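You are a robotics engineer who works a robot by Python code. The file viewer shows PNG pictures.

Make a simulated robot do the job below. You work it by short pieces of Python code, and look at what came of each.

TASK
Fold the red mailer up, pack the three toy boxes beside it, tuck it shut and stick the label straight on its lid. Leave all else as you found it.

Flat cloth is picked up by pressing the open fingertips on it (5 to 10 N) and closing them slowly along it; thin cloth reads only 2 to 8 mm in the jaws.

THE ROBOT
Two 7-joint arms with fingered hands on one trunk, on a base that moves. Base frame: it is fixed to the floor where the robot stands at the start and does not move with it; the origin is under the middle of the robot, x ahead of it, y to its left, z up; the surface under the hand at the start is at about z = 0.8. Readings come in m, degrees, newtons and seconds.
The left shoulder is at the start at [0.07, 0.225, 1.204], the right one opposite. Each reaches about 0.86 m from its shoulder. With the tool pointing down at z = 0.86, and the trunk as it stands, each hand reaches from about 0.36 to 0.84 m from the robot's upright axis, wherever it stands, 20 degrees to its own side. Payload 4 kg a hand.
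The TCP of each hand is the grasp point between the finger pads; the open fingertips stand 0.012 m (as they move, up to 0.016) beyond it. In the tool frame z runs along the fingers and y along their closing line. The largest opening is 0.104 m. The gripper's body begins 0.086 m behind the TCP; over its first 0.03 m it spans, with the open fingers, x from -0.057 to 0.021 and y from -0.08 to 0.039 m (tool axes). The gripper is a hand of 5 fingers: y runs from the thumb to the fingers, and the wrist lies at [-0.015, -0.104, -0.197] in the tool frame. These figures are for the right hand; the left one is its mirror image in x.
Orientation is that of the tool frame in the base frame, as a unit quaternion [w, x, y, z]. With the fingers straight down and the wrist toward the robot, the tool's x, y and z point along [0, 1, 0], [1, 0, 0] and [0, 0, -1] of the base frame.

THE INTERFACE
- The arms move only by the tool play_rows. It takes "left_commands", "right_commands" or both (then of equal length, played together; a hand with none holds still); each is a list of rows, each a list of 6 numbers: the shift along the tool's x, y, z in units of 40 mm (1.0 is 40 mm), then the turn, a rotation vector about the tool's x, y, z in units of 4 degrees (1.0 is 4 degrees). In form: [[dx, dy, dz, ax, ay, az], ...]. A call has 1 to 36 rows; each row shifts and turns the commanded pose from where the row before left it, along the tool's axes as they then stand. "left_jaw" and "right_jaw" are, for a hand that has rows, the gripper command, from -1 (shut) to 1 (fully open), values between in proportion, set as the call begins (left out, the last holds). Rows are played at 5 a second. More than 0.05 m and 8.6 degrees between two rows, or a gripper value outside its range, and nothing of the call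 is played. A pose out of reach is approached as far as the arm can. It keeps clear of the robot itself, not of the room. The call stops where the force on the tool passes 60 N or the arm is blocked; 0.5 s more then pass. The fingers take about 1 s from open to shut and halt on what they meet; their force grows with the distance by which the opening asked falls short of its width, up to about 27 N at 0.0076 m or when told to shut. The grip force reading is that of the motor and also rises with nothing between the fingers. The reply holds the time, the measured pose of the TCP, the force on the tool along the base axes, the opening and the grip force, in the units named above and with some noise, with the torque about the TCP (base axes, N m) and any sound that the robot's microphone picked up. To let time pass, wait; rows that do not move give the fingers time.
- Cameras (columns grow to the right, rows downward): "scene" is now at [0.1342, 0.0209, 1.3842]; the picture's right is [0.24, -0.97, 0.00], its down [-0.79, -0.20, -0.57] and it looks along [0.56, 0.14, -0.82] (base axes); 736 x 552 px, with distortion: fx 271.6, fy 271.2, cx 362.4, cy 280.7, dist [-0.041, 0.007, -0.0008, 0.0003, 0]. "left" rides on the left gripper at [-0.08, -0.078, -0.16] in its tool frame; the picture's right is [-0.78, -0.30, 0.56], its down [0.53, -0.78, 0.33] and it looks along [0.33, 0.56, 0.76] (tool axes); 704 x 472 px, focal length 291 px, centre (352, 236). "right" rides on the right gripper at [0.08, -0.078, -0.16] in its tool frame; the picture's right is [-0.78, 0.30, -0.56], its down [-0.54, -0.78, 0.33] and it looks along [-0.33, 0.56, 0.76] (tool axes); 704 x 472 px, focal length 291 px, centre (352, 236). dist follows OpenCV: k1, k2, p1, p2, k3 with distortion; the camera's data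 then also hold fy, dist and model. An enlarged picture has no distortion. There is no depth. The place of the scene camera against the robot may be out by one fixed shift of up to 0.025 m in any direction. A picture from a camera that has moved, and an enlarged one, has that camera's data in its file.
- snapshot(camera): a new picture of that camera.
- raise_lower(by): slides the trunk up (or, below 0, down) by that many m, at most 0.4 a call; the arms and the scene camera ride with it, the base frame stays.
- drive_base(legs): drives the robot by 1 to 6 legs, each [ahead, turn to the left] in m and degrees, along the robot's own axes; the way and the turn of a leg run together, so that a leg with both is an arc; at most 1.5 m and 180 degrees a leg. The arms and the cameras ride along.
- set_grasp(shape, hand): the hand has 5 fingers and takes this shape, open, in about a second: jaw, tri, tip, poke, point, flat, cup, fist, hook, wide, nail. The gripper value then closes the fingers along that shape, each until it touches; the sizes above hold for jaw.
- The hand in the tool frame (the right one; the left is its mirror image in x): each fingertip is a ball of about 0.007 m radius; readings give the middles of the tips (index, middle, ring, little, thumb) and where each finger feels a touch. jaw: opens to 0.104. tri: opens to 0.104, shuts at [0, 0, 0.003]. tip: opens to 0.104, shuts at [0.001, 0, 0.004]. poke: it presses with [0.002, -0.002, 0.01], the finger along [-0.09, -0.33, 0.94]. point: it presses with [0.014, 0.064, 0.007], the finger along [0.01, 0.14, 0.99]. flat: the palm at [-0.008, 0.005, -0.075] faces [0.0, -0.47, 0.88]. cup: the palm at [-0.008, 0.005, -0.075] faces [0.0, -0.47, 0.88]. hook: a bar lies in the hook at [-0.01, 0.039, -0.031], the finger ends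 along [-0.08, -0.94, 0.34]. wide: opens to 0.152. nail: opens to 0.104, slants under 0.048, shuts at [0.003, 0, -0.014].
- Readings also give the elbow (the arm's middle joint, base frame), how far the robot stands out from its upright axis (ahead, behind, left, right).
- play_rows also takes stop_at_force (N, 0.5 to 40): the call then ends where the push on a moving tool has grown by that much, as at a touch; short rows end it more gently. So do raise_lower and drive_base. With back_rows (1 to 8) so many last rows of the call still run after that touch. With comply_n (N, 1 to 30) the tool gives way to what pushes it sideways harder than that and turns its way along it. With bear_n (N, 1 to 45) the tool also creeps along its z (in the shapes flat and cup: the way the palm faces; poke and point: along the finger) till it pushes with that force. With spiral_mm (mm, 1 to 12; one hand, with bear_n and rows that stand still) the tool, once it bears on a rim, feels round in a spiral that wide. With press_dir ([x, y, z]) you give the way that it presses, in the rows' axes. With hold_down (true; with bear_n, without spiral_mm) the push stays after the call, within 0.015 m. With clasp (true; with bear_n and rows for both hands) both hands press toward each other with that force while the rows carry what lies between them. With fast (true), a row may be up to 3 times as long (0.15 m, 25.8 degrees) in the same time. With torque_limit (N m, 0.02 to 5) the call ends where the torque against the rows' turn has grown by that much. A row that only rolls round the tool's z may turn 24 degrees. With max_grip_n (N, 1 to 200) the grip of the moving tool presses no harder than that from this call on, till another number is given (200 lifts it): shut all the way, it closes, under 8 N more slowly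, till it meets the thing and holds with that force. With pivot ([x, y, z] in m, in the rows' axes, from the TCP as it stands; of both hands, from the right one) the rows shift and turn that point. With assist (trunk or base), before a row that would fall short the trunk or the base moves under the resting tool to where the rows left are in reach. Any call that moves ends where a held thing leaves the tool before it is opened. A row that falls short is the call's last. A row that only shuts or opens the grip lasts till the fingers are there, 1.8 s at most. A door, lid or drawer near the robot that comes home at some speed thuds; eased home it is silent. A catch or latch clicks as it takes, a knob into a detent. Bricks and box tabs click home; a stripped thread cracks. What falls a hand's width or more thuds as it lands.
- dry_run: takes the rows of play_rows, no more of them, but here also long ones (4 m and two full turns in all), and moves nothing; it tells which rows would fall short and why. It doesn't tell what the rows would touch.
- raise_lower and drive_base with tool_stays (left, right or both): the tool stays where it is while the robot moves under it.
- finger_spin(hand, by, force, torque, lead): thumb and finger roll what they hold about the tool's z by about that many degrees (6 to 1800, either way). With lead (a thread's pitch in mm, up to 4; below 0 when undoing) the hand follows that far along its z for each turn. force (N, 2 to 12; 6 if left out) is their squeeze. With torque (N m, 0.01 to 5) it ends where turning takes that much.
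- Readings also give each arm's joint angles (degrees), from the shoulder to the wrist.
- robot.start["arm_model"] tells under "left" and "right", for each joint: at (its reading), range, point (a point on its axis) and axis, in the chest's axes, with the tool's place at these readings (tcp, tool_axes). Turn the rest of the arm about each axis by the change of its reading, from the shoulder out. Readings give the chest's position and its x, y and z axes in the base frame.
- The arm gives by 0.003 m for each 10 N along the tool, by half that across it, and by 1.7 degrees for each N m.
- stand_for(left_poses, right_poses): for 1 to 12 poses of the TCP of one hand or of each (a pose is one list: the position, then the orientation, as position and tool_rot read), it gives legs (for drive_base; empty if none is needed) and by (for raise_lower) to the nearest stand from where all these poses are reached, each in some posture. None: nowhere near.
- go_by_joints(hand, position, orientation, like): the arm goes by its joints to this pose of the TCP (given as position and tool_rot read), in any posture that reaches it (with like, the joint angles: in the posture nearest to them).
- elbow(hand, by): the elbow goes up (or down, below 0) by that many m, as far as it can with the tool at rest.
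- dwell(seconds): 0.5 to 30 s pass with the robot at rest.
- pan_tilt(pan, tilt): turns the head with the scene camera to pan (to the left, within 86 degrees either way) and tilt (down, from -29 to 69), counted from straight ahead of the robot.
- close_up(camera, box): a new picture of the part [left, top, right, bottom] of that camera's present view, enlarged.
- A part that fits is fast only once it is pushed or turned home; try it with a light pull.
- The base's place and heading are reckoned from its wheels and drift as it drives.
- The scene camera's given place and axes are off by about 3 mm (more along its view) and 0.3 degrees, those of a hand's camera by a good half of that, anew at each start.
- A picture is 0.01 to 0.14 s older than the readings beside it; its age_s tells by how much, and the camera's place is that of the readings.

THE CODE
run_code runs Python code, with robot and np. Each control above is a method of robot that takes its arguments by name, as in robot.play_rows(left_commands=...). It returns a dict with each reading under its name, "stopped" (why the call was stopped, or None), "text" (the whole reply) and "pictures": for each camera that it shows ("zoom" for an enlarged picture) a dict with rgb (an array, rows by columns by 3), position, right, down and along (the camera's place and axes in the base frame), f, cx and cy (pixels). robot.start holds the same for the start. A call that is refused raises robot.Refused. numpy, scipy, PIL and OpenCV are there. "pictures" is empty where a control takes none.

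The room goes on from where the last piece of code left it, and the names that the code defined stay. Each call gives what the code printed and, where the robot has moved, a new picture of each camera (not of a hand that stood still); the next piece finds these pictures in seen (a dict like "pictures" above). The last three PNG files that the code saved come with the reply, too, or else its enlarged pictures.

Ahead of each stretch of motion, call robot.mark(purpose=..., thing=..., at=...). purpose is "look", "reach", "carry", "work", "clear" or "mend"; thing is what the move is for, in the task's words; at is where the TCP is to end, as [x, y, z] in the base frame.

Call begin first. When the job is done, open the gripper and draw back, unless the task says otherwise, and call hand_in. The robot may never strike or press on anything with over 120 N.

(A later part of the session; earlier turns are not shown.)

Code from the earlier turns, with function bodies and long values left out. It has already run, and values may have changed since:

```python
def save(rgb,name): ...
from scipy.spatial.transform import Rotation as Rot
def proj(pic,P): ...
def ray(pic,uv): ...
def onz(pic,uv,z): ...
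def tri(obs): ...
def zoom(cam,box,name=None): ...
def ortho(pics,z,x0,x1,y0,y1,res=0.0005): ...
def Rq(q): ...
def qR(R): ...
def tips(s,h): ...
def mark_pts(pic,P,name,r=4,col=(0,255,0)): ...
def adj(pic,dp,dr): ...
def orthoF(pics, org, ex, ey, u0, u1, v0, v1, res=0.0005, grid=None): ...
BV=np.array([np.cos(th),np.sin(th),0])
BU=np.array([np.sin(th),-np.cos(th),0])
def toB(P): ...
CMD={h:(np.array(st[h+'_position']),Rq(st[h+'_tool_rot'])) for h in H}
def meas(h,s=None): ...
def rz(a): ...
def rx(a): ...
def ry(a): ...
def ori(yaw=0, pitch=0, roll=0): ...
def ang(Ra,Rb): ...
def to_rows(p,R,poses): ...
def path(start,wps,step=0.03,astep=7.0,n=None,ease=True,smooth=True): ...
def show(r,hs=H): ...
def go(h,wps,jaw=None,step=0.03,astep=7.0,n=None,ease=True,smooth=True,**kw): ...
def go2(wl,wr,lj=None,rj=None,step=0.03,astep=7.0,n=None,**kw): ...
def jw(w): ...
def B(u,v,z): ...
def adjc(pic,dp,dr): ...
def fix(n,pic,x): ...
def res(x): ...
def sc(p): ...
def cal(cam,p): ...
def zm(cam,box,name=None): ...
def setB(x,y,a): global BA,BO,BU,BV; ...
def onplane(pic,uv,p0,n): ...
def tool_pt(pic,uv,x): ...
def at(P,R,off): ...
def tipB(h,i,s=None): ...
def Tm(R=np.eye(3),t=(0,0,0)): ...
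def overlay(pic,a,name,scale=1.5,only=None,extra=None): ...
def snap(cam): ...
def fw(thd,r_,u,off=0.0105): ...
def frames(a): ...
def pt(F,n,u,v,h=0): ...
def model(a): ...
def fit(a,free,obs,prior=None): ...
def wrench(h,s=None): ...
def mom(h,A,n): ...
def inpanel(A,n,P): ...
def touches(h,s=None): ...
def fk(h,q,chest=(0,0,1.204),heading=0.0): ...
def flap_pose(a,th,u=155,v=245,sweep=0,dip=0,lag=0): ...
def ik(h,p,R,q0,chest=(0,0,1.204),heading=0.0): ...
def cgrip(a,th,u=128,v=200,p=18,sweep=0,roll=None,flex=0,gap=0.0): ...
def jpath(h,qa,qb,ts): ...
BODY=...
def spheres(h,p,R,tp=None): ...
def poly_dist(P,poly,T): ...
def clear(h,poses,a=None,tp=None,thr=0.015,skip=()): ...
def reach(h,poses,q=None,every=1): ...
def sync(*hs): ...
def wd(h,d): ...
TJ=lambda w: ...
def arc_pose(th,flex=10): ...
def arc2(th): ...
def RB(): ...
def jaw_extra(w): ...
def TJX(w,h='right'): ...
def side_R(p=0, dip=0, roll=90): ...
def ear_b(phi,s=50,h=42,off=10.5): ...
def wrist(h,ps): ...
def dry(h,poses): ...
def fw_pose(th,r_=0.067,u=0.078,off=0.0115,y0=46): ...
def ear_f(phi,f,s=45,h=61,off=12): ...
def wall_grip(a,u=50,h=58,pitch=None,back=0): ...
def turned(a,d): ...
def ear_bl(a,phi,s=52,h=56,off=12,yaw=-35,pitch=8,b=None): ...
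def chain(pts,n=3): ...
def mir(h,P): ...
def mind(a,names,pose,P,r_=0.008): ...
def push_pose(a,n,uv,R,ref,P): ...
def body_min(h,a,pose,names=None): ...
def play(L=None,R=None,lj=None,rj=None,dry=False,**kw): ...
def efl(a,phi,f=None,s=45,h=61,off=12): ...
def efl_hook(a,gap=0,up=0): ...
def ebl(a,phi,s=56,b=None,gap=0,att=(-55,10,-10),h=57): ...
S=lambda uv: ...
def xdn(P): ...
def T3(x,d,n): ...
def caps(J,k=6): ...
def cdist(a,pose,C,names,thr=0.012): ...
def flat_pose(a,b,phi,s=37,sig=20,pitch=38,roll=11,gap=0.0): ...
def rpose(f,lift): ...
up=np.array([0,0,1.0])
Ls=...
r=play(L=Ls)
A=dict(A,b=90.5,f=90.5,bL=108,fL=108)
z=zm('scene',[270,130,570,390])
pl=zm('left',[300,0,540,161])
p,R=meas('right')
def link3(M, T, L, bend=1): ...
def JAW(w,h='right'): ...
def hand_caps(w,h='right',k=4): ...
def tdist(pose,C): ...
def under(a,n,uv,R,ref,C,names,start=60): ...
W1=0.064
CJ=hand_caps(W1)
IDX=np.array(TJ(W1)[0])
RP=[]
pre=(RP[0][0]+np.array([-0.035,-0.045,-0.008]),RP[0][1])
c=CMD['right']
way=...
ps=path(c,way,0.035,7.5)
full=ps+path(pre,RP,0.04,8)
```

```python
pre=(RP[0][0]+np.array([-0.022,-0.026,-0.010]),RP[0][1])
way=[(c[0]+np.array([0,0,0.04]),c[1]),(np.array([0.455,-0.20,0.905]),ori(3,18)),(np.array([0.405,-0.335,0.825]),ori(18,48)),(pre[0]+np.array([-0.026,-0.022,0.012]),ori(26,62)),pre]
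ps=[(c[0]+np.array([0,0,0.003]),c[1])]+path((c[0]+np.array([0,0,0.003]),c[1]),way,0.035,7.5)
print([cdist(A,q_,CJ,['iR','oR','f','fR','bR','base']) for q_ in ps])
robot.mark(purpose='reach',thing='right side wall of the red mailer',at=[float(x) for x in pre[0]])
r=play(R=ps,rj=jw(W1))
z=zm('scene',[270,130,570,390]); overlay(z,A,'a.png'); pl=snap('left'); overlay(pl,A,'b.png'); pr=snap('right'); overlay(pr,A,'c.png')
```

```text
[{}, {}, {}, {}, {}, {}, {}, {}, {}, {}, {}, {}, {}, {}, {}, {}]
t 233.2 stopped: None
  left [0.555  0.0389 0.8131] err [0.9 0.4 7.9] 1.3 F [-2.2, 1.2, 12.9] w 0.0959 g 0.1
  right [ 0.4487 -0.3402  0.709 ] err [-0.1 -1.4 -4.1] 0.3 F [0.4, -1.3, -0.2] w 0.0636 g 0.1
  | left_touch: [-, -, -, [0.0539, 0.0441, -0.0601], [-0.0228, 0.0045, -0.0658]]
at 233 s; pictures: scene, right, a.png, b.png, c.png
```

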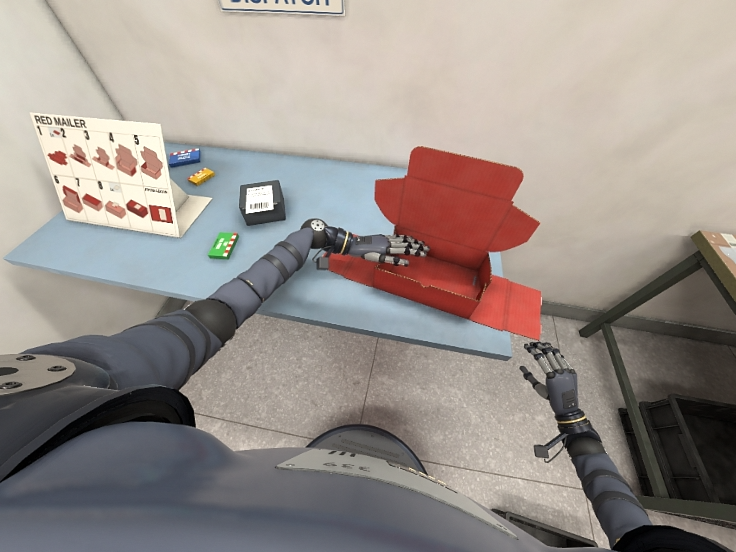

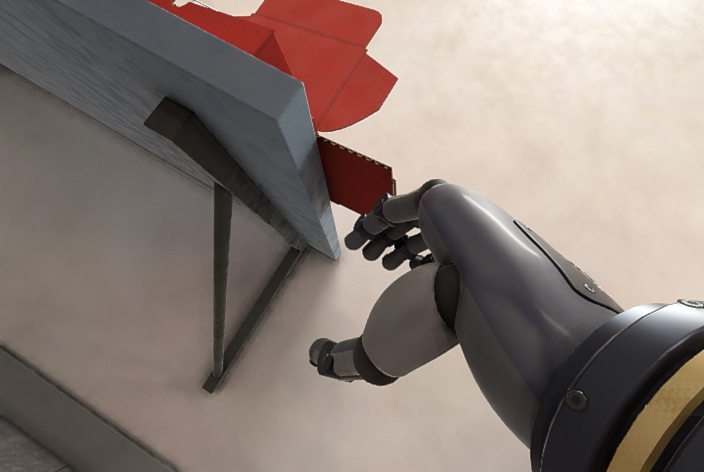

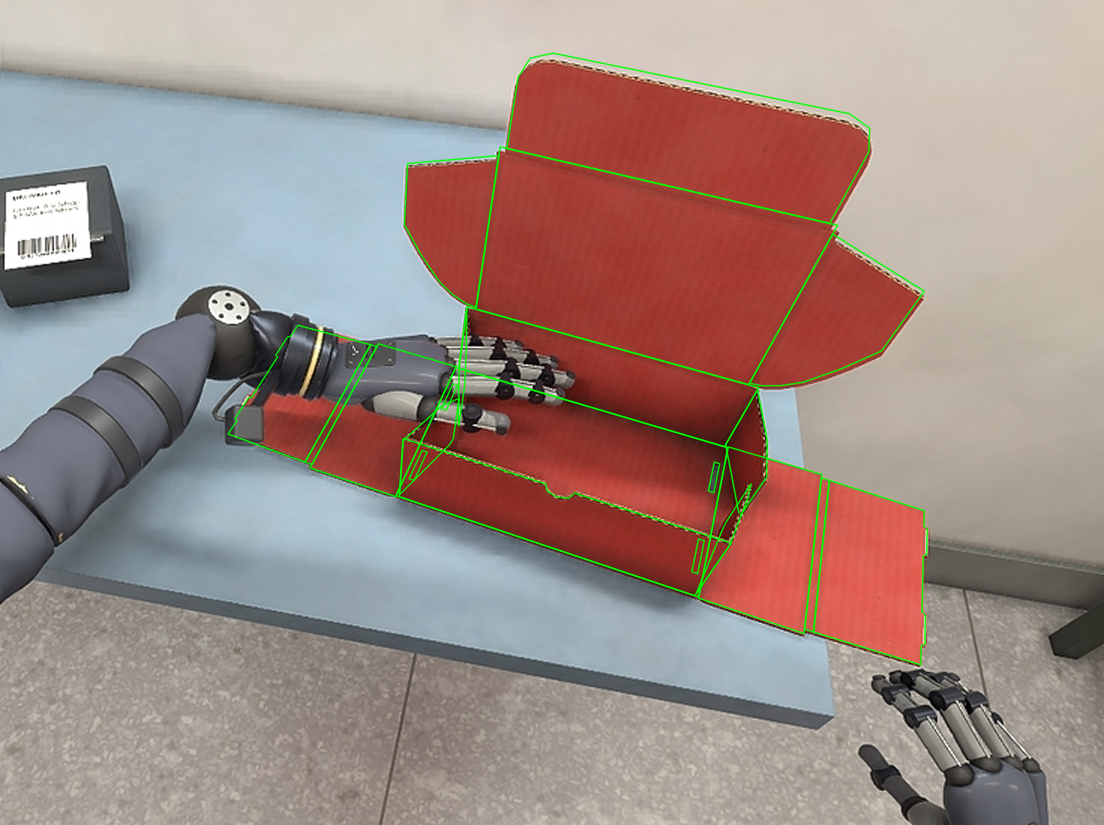

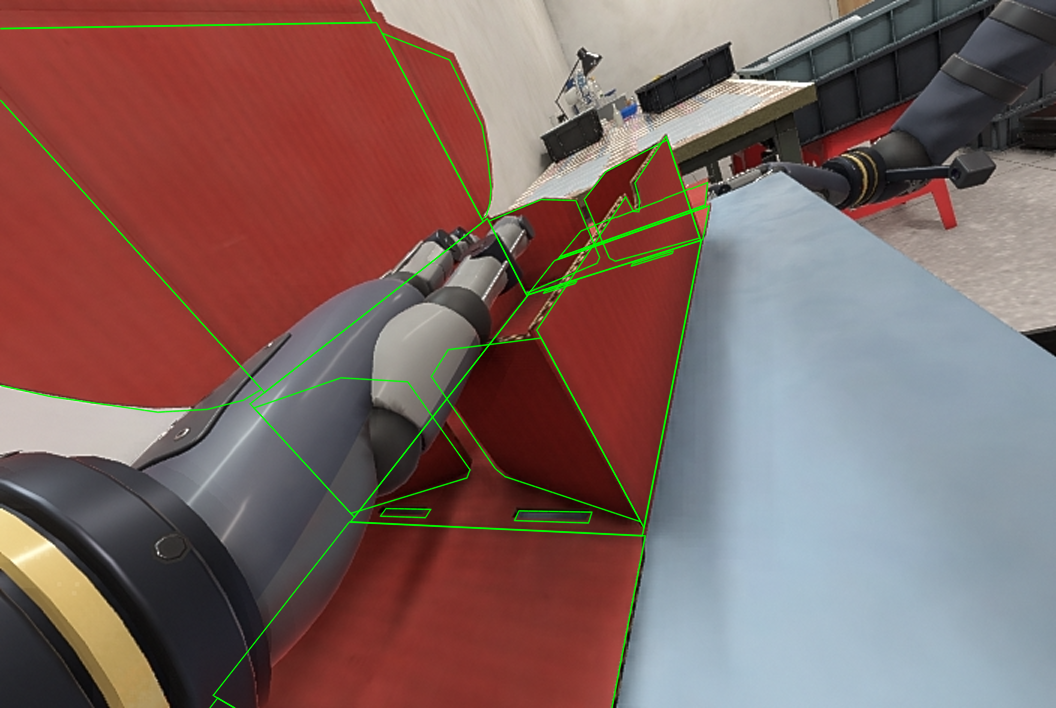

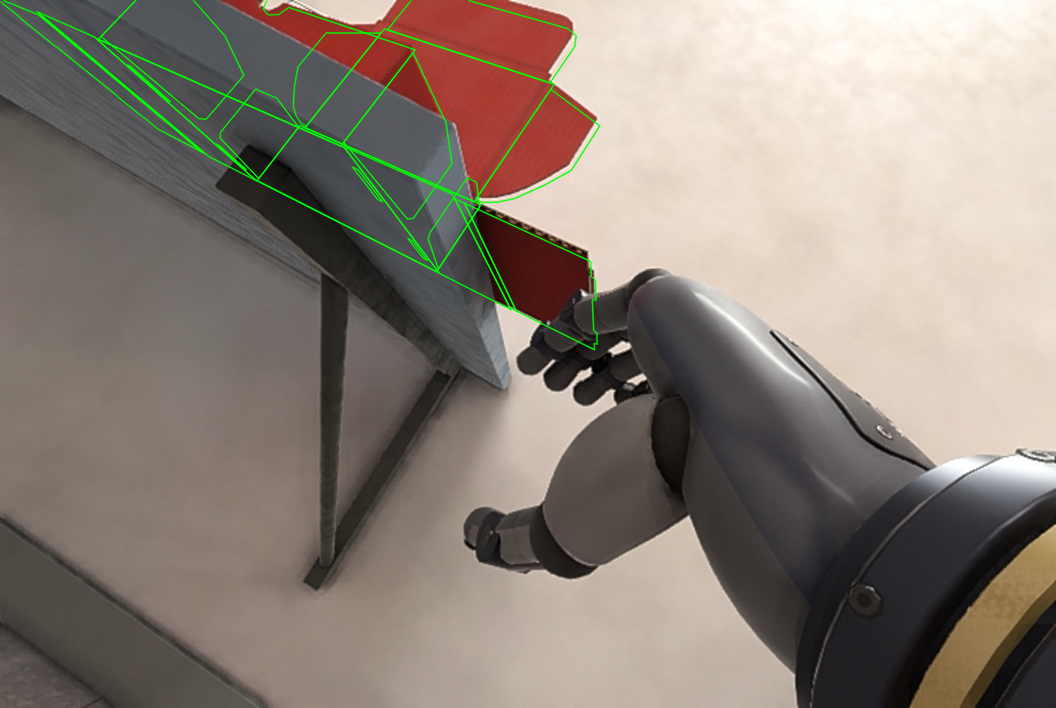

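```python
sync('right'); c=CMD['left']
Rs=path(CMD['right'],RP[:4],0.02,6); n=len(Rs); print(n)
Ls=[(c[0]+up*0.005*min(1,(i+1)/3),c[1]) for i in range(n)]
robot.mark(purpose='work',thing='right side wall of the red mailer',at=[float(x) for x in Rs[-1][0]])
r=play(L=Ls,R=Rs)
a=dict(A,oR=30,b=88,f=88,bR=85,fR=85)
print([None if t is None else np.round(toB(t),3) for t in touches('left')],[None if t is None else inpanel(a,'iR',t) for t in touches('right')])
z=zm('scene',[270,130,570,390]); overlay(z,a,'a.png'); pl=snap('left'); overlay(pl,a,'b.png'); pr=snap('right'); overlay(pr,a,'c.png')
```

```text
9
t 236.2 stopped: None
  left [0.5573 0.0404 0.8159] err [3.2 1.9 5.7] 1.0 F [1.0, 2.0, 10.6] w 0.0959 g 0.1
  right [ 0.4818 -0.324   0.8181] err [-2.9  0.2  2.6] 0.5 F [0.0, -0.8, -0.7] w 0.0626 g 0.1
  | left_touch: [-, -, -, [0.0534, 0.0442, -0.0588], [-0.0219, 0.0029, -0.0656]]
  | right_touch: [[0.0125, 0.0528, -0.036], -, -, -, -]
[None, None, None, array([-0.107,  0.038,  0.876]), array([-0.116, -0.048,  0.876])] [array([293.3, -57.2,  -5.4]), None, None, None, None]
at 236 s; pictures: scene, right, left, a.png, b.png, c.png
```

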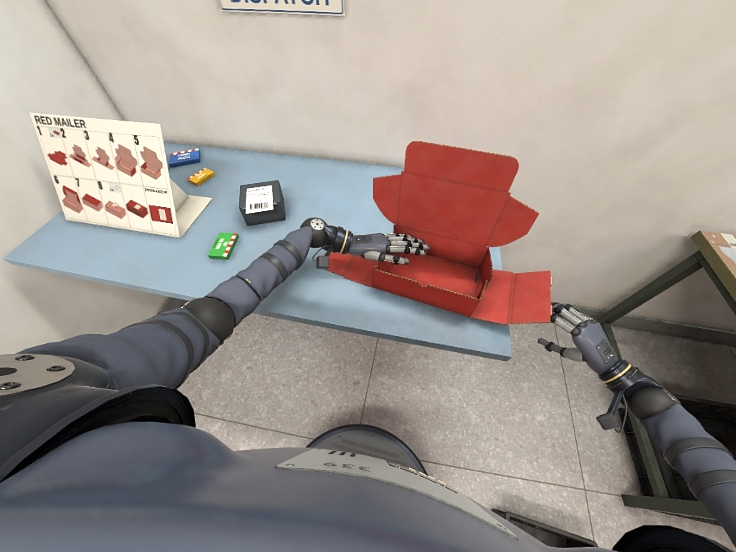

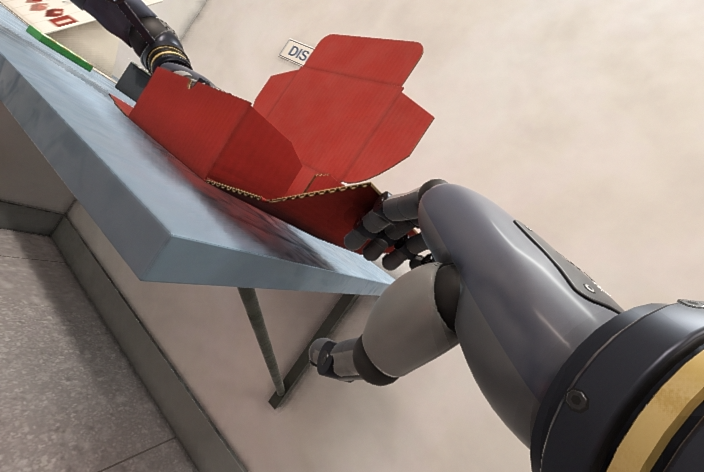

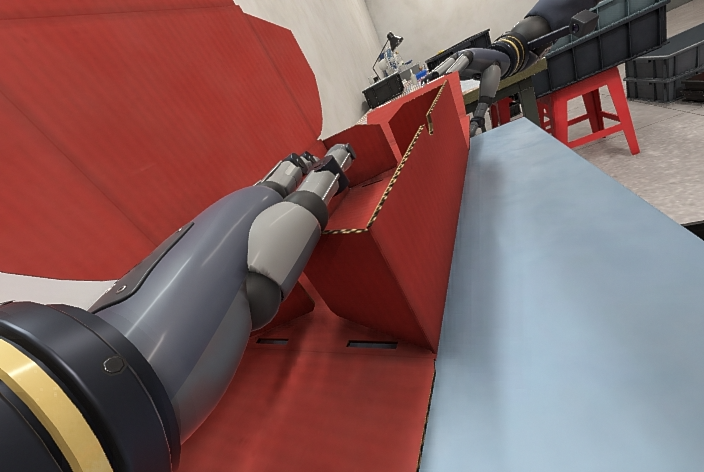

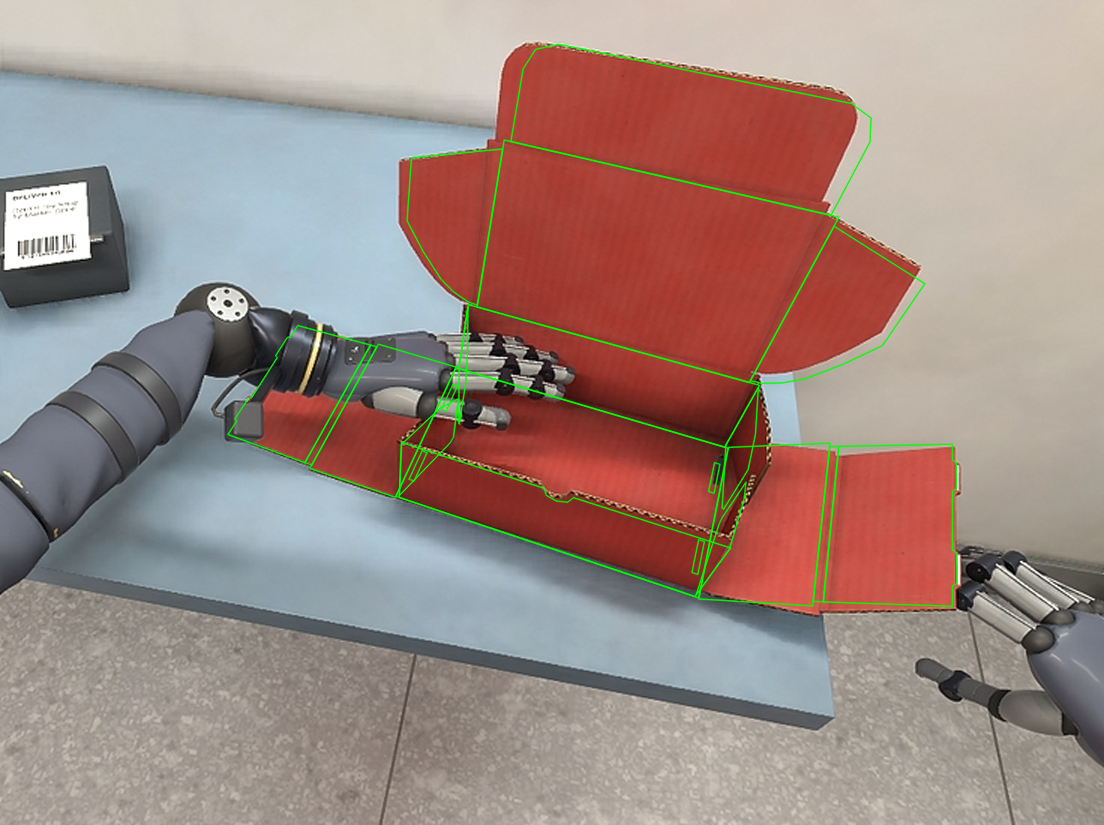

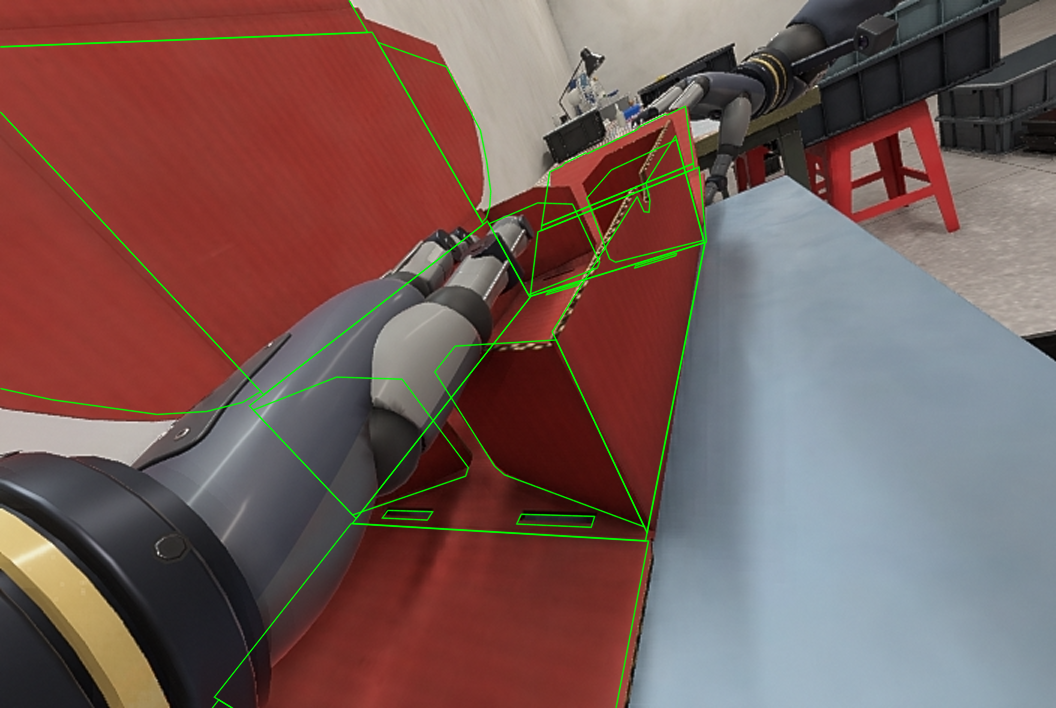

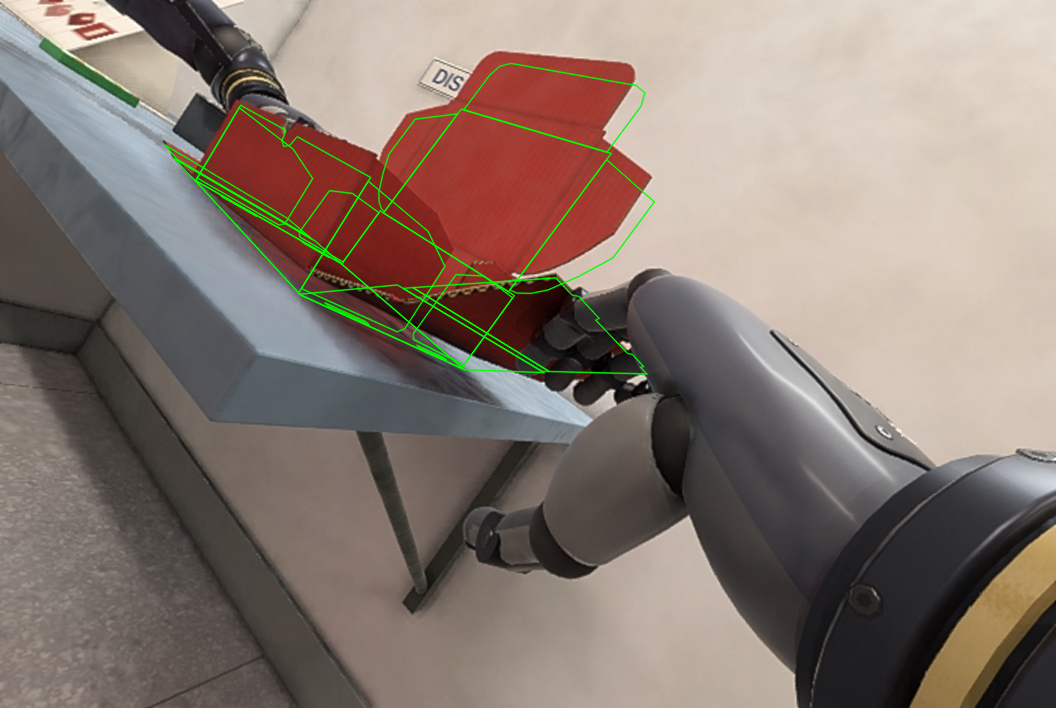

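```python
zr=zm('right',[190,80,410,228]); save(zr['rgb'],'c.png')
obs=[(z,1.5,(297,326),('iL',-287.5,74)),(z,1.5,(229,435),('iL',-287.5,-74)),(z,1.5,(953,446),('iR',287.5,74)),(z,1.5,(953,607),('iR',287.5,-74)),(z,1.5,(821,614),('oR',205,-80)),(z,1.5,(830,449),('oR',205,80)),
(z,1.5,(401,441),('f',-123,-157.5)),(z,1.5,(730,537),('f',123,-157.5)),(z,1.5,(488,140),('lid',-115,312)),(z,1.5,(829,205),('lid',115,312)),(z,1.5,(758,376),('b',123,157.5)),(z,1.5,(770,460),('bR',198,139)),
(pr,1.5,(313,270),('base',126,-79,-1.4)),(pr,1.5,(378,154),('f',123,-157.5)),(pr,1.5,(235,100),('f',-123,-157.5)),(pr,1.5,(402,299),('oR',205,-80,-1.4)),(pr,1.5,(556,276),('iR',287.5,-73.5,-1.4)),(pr,1.5,(604,131),('lid',115,312)),(pr,1.5,(452,248),('fR',198,-139)),(pr,1.5,(200,178),('base',-126,-79,-1.4)),(pl,1.5,(552,346),('f',-123,-157.5))]
a=dict(A,oR=12,rR=14,iR=14,ty=-3,oL=3,z=0.81)
a=fit(a,['x','y','z','yaw','ty','f','b','oR','rR','iR','oL','bR','fR'],obs)
overlay(zr,a,'b.png'); z2=zm('scene',[440,230,560,320]); overlay(z2,a,'a.png')
```

```text
{'x': 0.5715, 'y': -0.0503, 'z': 0.8095, 'yaw': -8.4, 'f': 87.1, 'fR': 84.3, 'tx': 0, 'ty': -3.2, 'b': 89.8, 'oR': 13.2, 'lid': -1.0, 'dR': 1.9, 'bR': 73.3, 'fL': 108, 'bL': 108, 'rR': -40.9, 'iR': 64.5, 'oL': 2.8}
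[1.  0.6 1.7 0.1 1.4 4.9 3.7 0.3 2.5 2.5 1.5 2.6 4.7 0.6 2.8 2.7 0.6 1.1 1.3 5.1 3.3]
at 236 s; pictures: c.png, b.png, a.png
```

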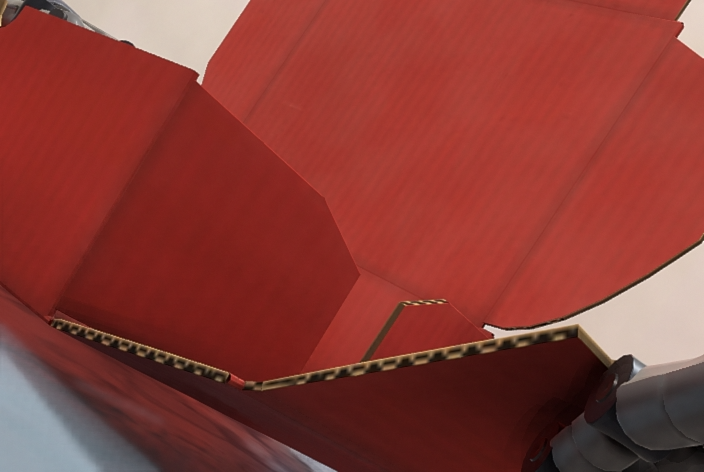

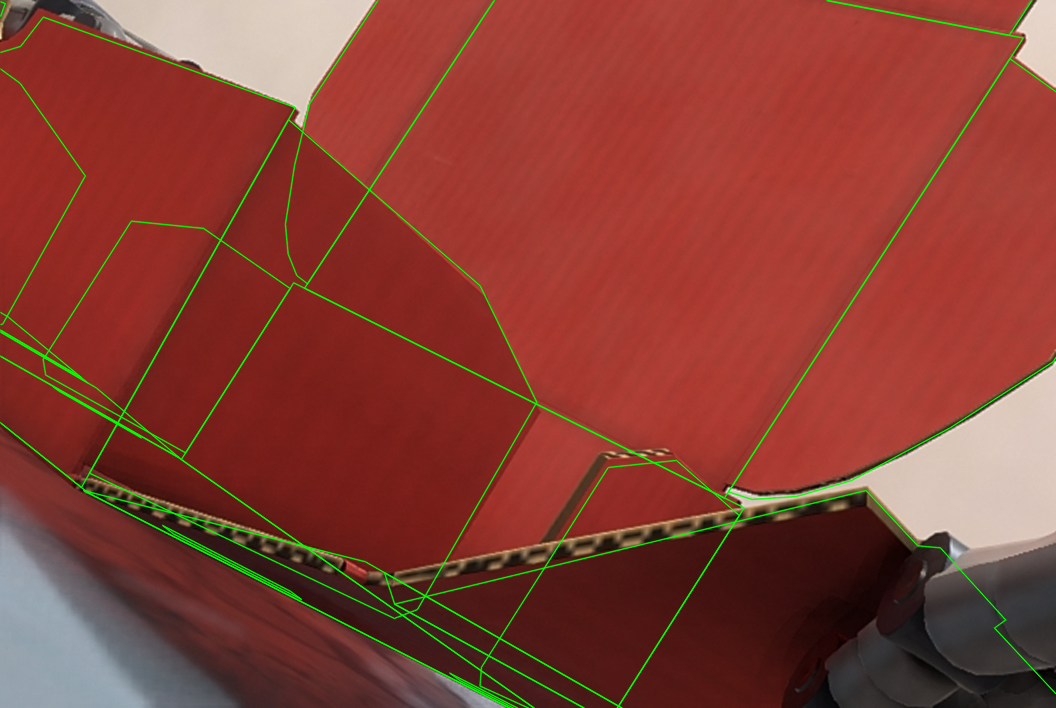

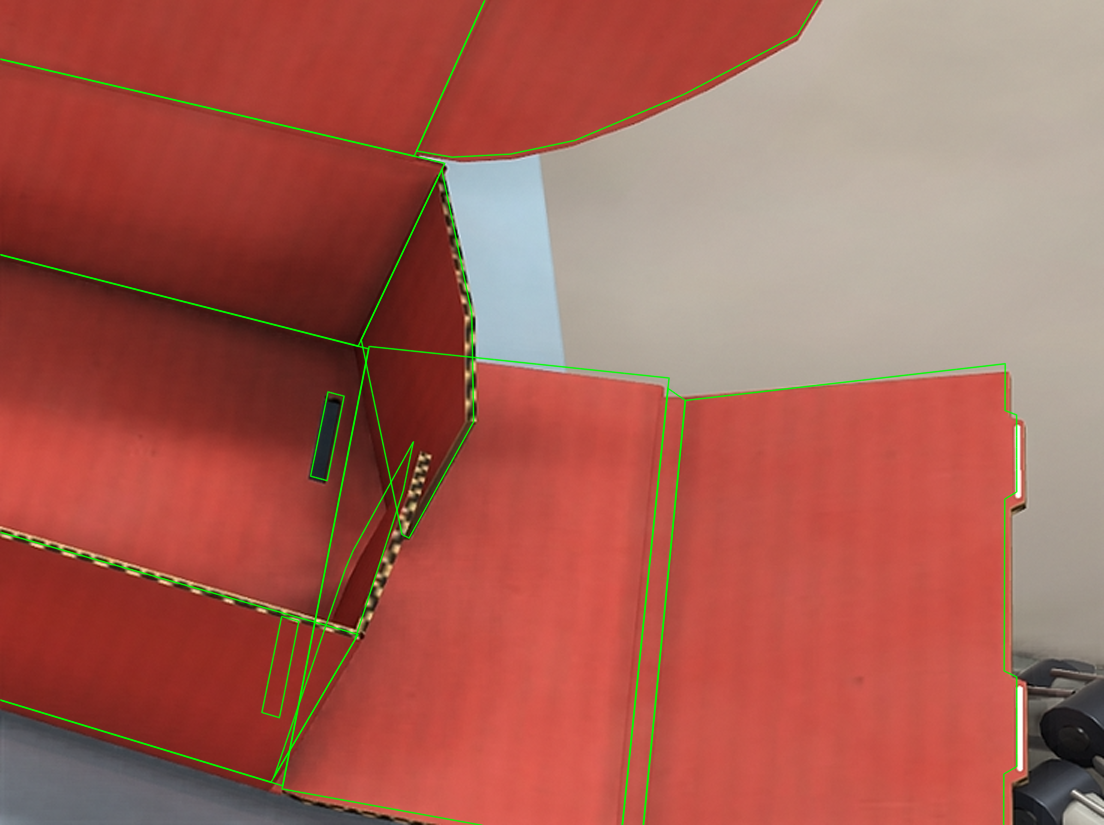

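```python
A=dict(A,x=0.5716,y=-0.0502,yaw=-8.3); setB(A['x'],A['y'],A['yaw'])
def rollpose(o,psi,yw,pi,rho,v,C=CJ,ref=IDX,A_=None,side='R'):
    a=dict(A_ or A,**{'o'+side:o,'r'+side:psi/2,'i'+side:psi/2}); sg=1 if side=='R' else -1
    ps,off=under(a,'i'+side,(sg*(211.5+rho),v),ori(yw,pi),ref,C,['i'+side]); return ps,a,off
RP=[]
for o,psi,yw,pi,rho,v in((25,26,50,51,55,-34),(38,26,58,49,55,-29),(50,26,66,47,55,-24),(62,26,73,45,55,-19)):
    ps,a,off=rollpose(o,psi,yw,pi,rho,v); RP.append(ps); print(o,round(off,1),np.round(toB(ps[0]),3),cdist(a,ps,CJ,['iR','oR','f','lid','dR','b']),tdist(ps,CJ))
print(np.round(toB(CMD['right'][0]),3))
c=CMD['left']; LH0=c; TP=B(-0.116,-0.048,0.876)
def lhold(dv,dz,ro,du=0):
    Q=Rot.from_rotvec(BU*np.radians(-ro)).as_matrix(); return (TP+Q@(LH0[0]-TP)+dv*BV+du*BU+dz*up,Q@LH0[1])
Rs=path(CMD['right'],RP,0.016,5); n=len(Rs); print(n)
Ls=[lhold(0.004*k,0.001*k,-2.5*k) for k in np.minimum(1,np.arange(1,n+1)/3)]
robot.mark(purpose='work',thing='right side wall of the red mailer',at=[float(x) for x in Rs[-1][0]])
r=play(L=Ls,R=Rs)
a=dict(A,oR=62,rR=13,iR=13,b=86,f=87,bR=88,fR=88)
print([None if t is None else np.round(toB(t),3) for t in touches('left')],[None if t is None else inpanel(a,'iR',t) for t in touches('right')])
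z=zm('scene',[270,130,570,390]); overlay(z,a,'a.png'); pl=snap('left'); overlay(pl,a,'b.png'); pr=snap('right'); overlay(pr,a,'c.png')
```

```text
25 16.6 [ 0.276 -0.043  0.844] {'idx/iR': np.float64(1.4), 'mid/iR': np.float64(4.9)} (72, 'thb')
38 12.5 [ 0.256 -0.035  0.873] {'idx/iR': np.float64(1.4), 'mid/iR': np.float64(3.8)} (67, 'thb')
50 11.4 [ 0.233 -0.026  0.893] {'idx/iR': np.float64(1.4), 'mid/iR': np.float64(3.7), 'ring/iR': np.float64(11.1)} (69, 'thb')
62 11.4 [ 0.208 -0.018  0.908] {'idx/iR': np.float64(1.4), 'mid/iR': np.float64(3.3), 'ring/iR': np.float64(7.8)} (74, 'thb')
[ 0.284 -0.046  0.816]
10
t 238.8 stopped: None
  left [0.5637 0.0384 0.8163] err [2.8 0.9 4.2] 0.4 F [2.8, 0.0, 7.5] w 0.0959 g 0.1
  right [ 0.5232 -0.2525  0.9109] err [-0.9  1.3  2.8] 0.5 F [0.5, -0.6, -1.5] w 0.0631 g 0.1
  | left_touch: [-, -, -, [0.0533, 0.0435, -0.0591], [-0.0205, 0.0007, -0.0679]]
  | right_touch: [-, [-0.0096, 0.058, -0.0031], -, -, -]
[None, None, None, array([-0.107,  0.042,  0.878]), array([-0.118, -0.043,  0.876])] [None, array([287. ,  -3.5,  -3.1]), None, None, None]
at 239 s; pictures: scene, right, left, a.png, b.png, c.png
```

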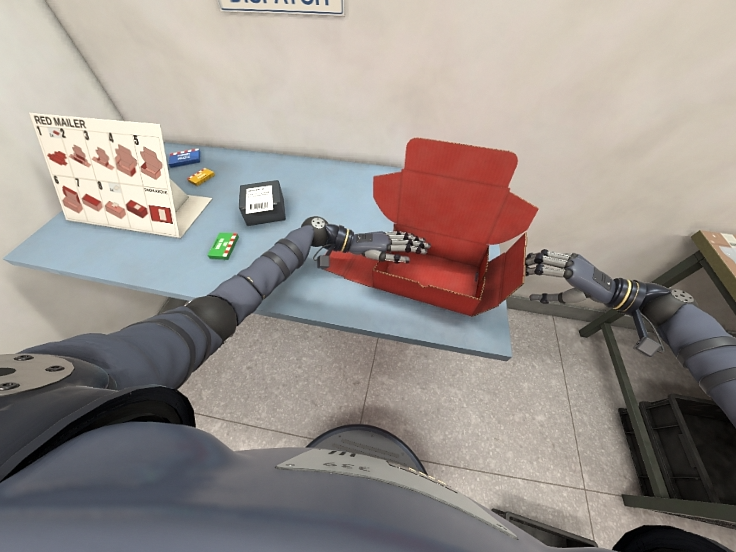

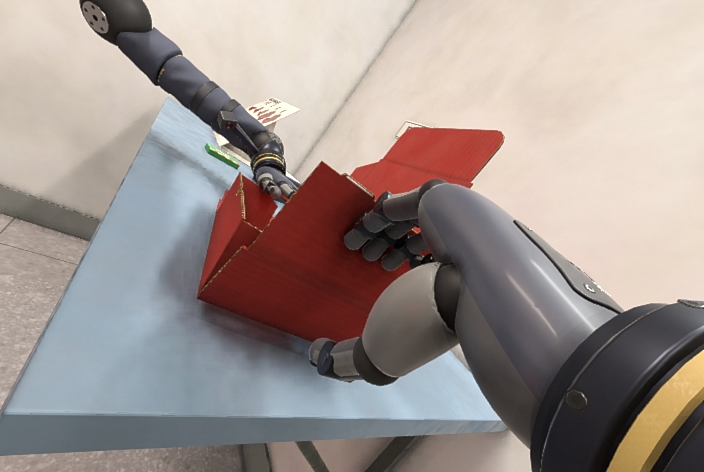

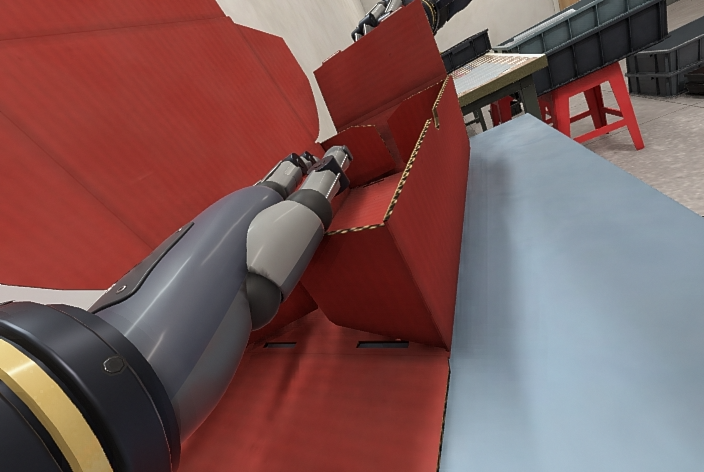

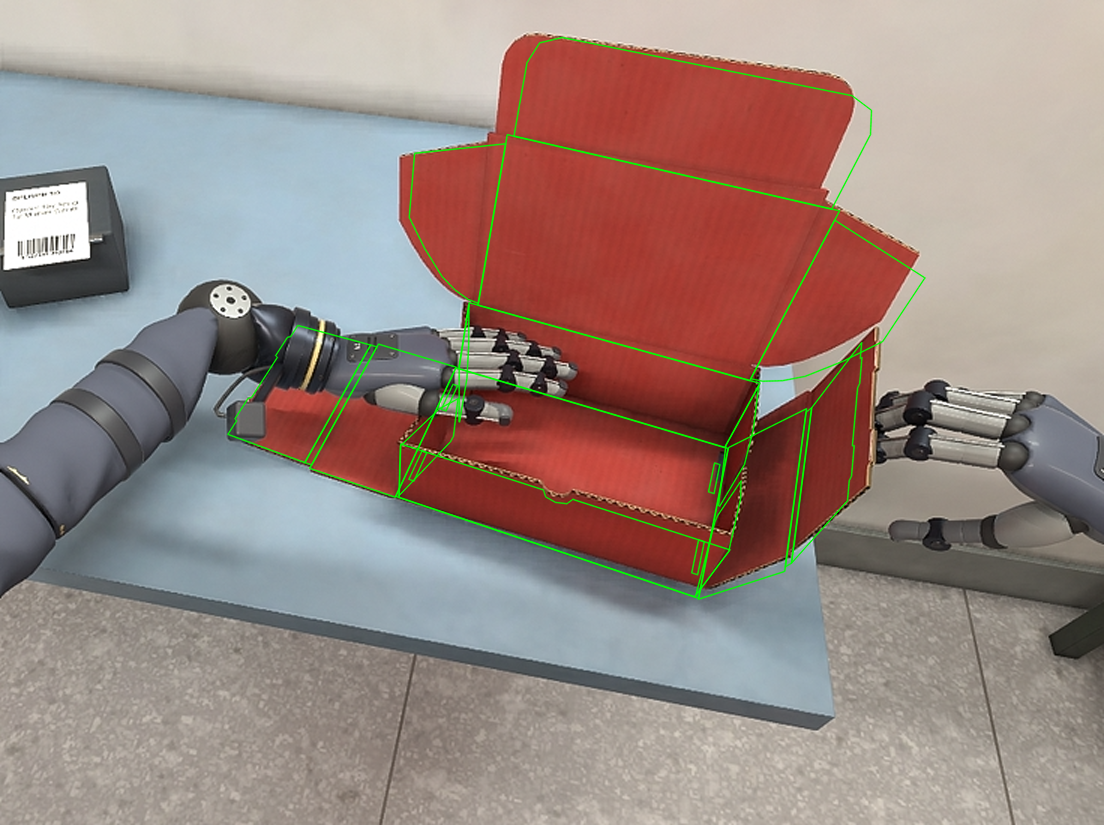

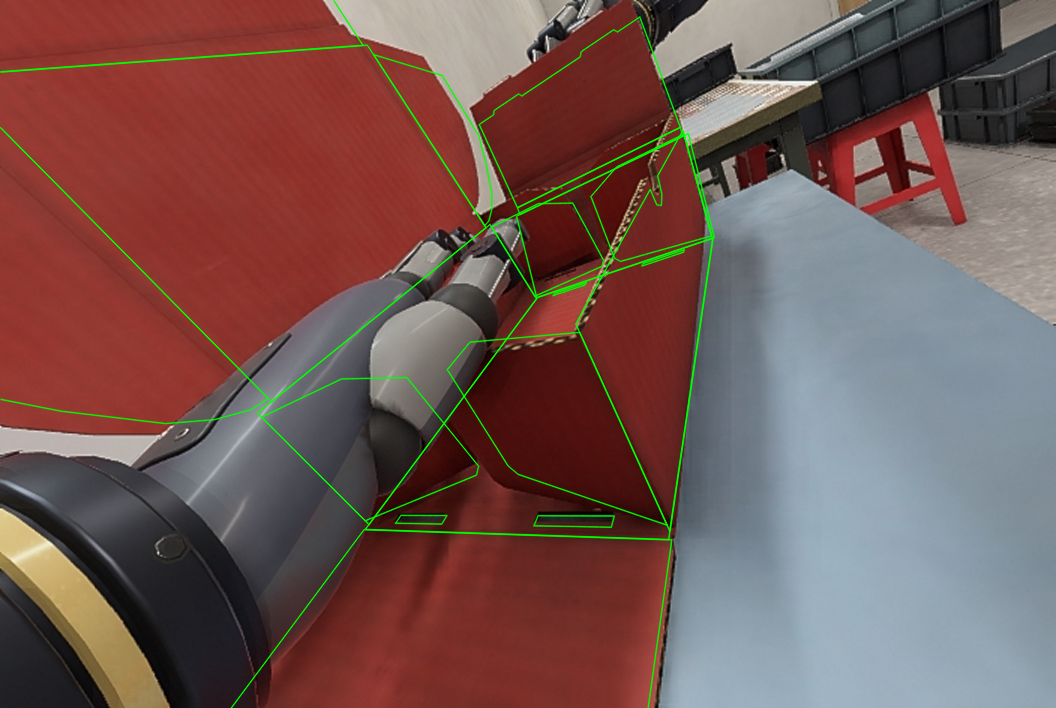

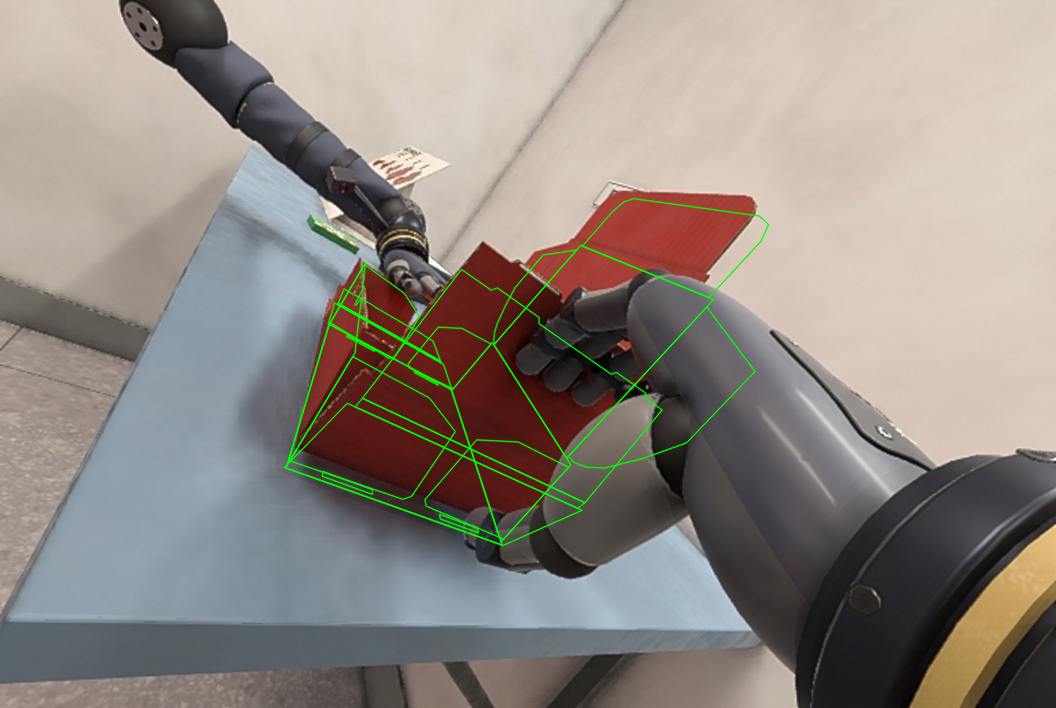

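```python
obs=[(z,1.5,(297,326),('iL',-287.5,74)),(z,1.5,(229,435),('iL',-287.5,-74)),(z,1.5,(876,328),('iR',287.5,73.5)),(z,1.5,(868,488),('iR',287.5,-73.5)),(z,1.5,(708,587),('base',126,-79)),
(z,1.5,(400,443),('f',-123,-157.5)),(z,1.5,(730,534),('f',123,-157.5)),(z,1.5,(489,133),('lid',-115,312)),(z,1.5,(827,190),('lid',115,312)),(z,1.5,(759,368),('b',123,157.5)),
(pr,1.5,(296,445),('base',126,-79,-1.4)),(pr,1.5,(360,262),('f',-123,-157.5)),(pr,1.5,(483,243),('iR',287.5,-73.5,-1.4)),(pr,1.5,(711,277),('lid',115,312)),(pl,1.5,(577,334),('f',-123,-157.5)),(pl,1.5,(471,108),('iR',287.5,73.5))]
a=dict(A,oR=58,rR=13,iR=13,ty=-4,oL=4,z=0.812,b=86,f=87,bR=88,fR=88)
a=fit(a,['x','y','z','yaw','ty','f','b','oR','iR','oL'],obs)
z2=zm('scene',[440,220,560,310]); overlay(z2,a,'a.png'); overlay(pr,a,'c.png')
```

```text
{'x': 0.5706, 'y': -0.0515, 'z': 0.8101, 'yaw': -8.0, 'f': 87.5, 'fR': 88, 'tx': 0, 'ty': -3.8, 'b': 86.3, 'oR': 57.7, 'lid': -1.0, 'dR': 1.9, 'bR': 88, 'fL': 108, 'bL': 108, 'rR': 13, 'iR': 12.0, 'oL': 4.8}
[0.6 0.9 0.7 1.4 1.8 2.8 1.9 1.4 1.6 1.5 3.8 2.6 0.4 0.4 0.5 1.5]
at 239 s; pictures: a.png, c.png
```

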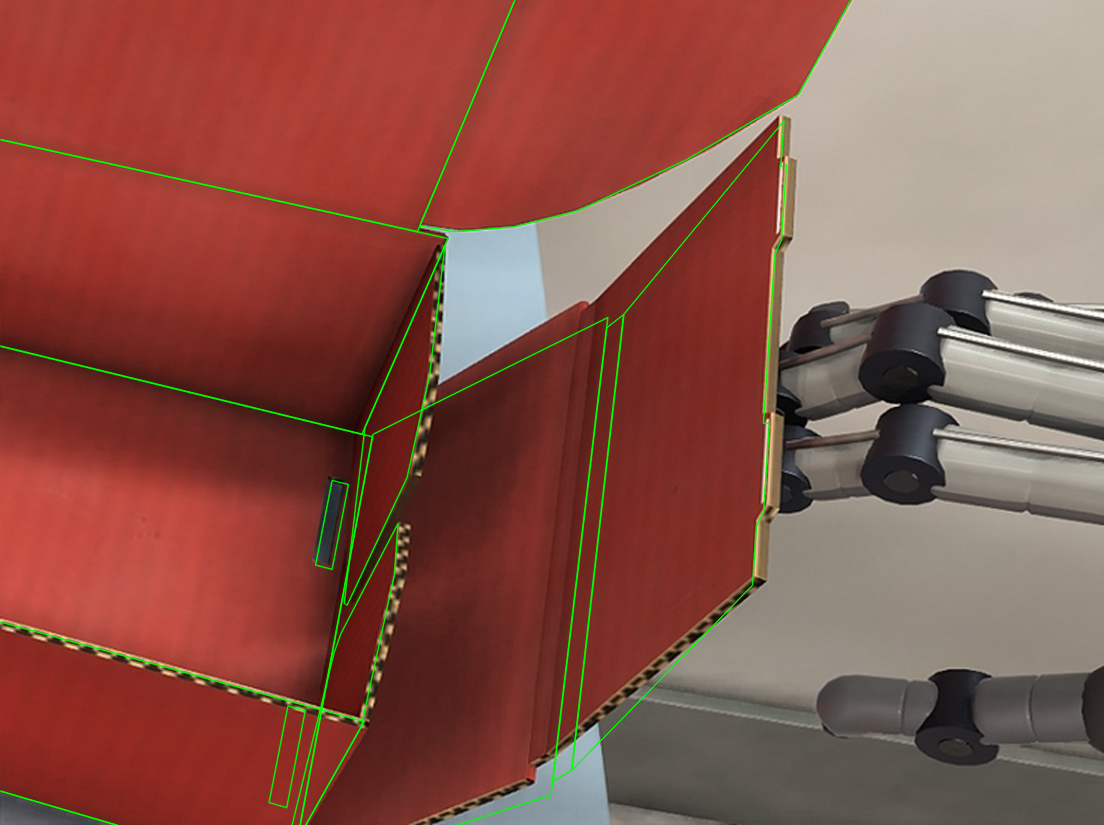

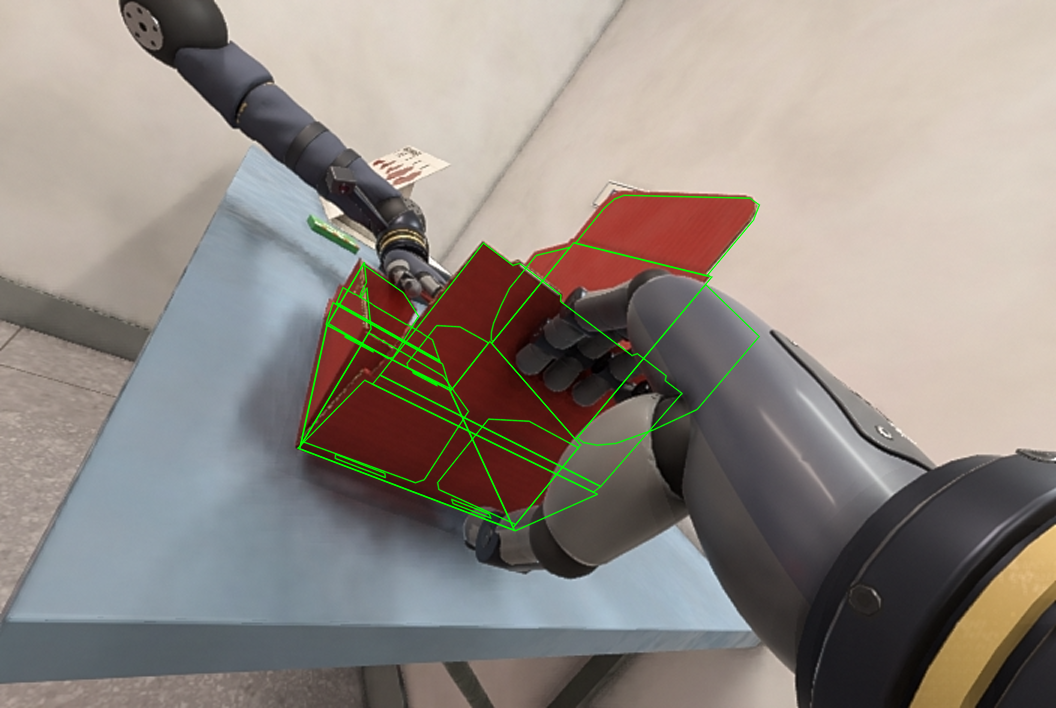

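```python
A=dict(A,x=0.5712,y=-0.0505,yaw=-8.1,b=89,f=88,bR=90,fR=90); setB(A['x'],A['y'],A['yaw'])
def solve_roll(psi,w,rho,v,gap=0.002,pmin=-10,pmax=52,side='R',A_=None,o=90):
    A_=A_ or A; h='right' if side=='R' else 'left'; sg=1 if side=='R' else -1
    C=hand_caps(w,h); Cf=[c for c in C if c[0] in('idx','mid','ring','lit')]; Ct=[c for c in C if c[0]=='thb']
    ref=np.array(TJ(w)[0])*np.array([sg,1,1]); best=None
    for pi in np.arange(pmin,pmax+.1,2.0):
        ps,a,off=rollpose(o,psi,A_['yaw']+90*sg,pi,rho,v,Cf,ref,A_,side); PP,F=model(a)
        tp=ps[0]+ps[1]@Ct[-1][1]; g=-(np.linalg.inv(F['o'+side])@np.r_[tp,1])[2]-0.008-0.0014
        if best is None or abs(g-gap)<best[0]: best=(abs(g-gap),pi,g,ps,a,tp)
    _,pi,g,ps,a,tp=best
    print('psi',psi,'w',w,'pitch',pi,'gap',round(g*1000,1),'thumb z',round((tp[2]-0.803)*1000),'tcp',np.round(toB(ps[0]),3),cdist(a,ps,C,['i'+side,'o'+side,'r'+side,'f','lid','d'+side,'b','base'],0.008),tdist(ps,C))
    return ps
RP=[rollpose(76,18,78,45,55,-16)[0],rollpose(88,20,82,46,55,-14)[0]]
for psi in(35,50,65,80,95,110): RP.append(solve_roll(psi,W1,55,-14))
ps=path(CMD['right'],RP,0.016,5); print(len(ps),dry('right',ps)); q=reach('right',ps,every=4)
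```

```text
psi 35 w 0.064 pitch 52.0 gap 16.7 thumb z 76 tcp [ 0.129 -0.008  0.911] {'idx/iR': np.float64(2.4), 'mid/iR': np.float64(1.4), 'ring/iR': np.float64(5.3)} (70, 'thb')
psi 50 w 0.064 pitch 52.0 gap 3.1 thumb z 68 tcp [ 0.115 -0.008  0.904] {'idx/iR': np.float64(2.4), 'mid/iR': np.float64(1.4), 'ring/iR': np.float64(5.5), 'thb/oR': np.float64(1.5), 'thb/rR': np.float64(6.5)} (62, 'thb')
psi 65 w 0.064 pitch 42.0 gap 1.9 thumb z 67 tcp [ 0.109 -0.008  0.898] {'idx/iR': np.float64(2.4), 'mid/iR': np.float64(1.4), 'ring/iR': np.float64(5.5), 'thb/oR': np.float64(0.3), 'thb/rR': np.float64(6.9)} (61, 'thb')
psi 80 w 0.064 pitch 32.0 gap 1.9 thumb z 65 tcp [ 0.104 -0.008  0.891] {'idx/iR': np.float64(2.3), 'mid/iR': np.float64(1.4), 'ring/iR': np.float64(5.5), 'thb/oR': np.float64(0.3)} (59, 'thb')
psi 95 w 0.064 pitch 24.0 gap 2.5 thumb z 60 tcp [ 0.102 -0.008  0.881] {'idx/iR': np.float64(2.3), 'mid/iR': np.float64(1.4), 'ring/iR': np.float64(5.4), 'thb/oR': np.float64(0.9)} (54, 'thb')
psi 110 w 0.064 pitch 24.0 gap 2.0 thumb z 44 tcp [ 0.102 -0.008  0.865] {'idx/iR': np.float64(2.1), 'mid/iR': np.float64(1.4), 'ring/iR': np.float64(5.0), 'thb/oR': np.float64(0.4)} (38, 'thb')
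15 every row is in reach
0:0/0[ 31  56 -41  77 -31  64  82]
4:0/0[ 40  48 -47  71 -32  69  82]
8:0/0[ 42  45 -52  73 -36  62  84]
12:0/0[ 53  48 -65  80 -52  54 101]
14:0/0[ 53  47 -67  78 -52  53  99]
at 239 s; pictures: scene
```

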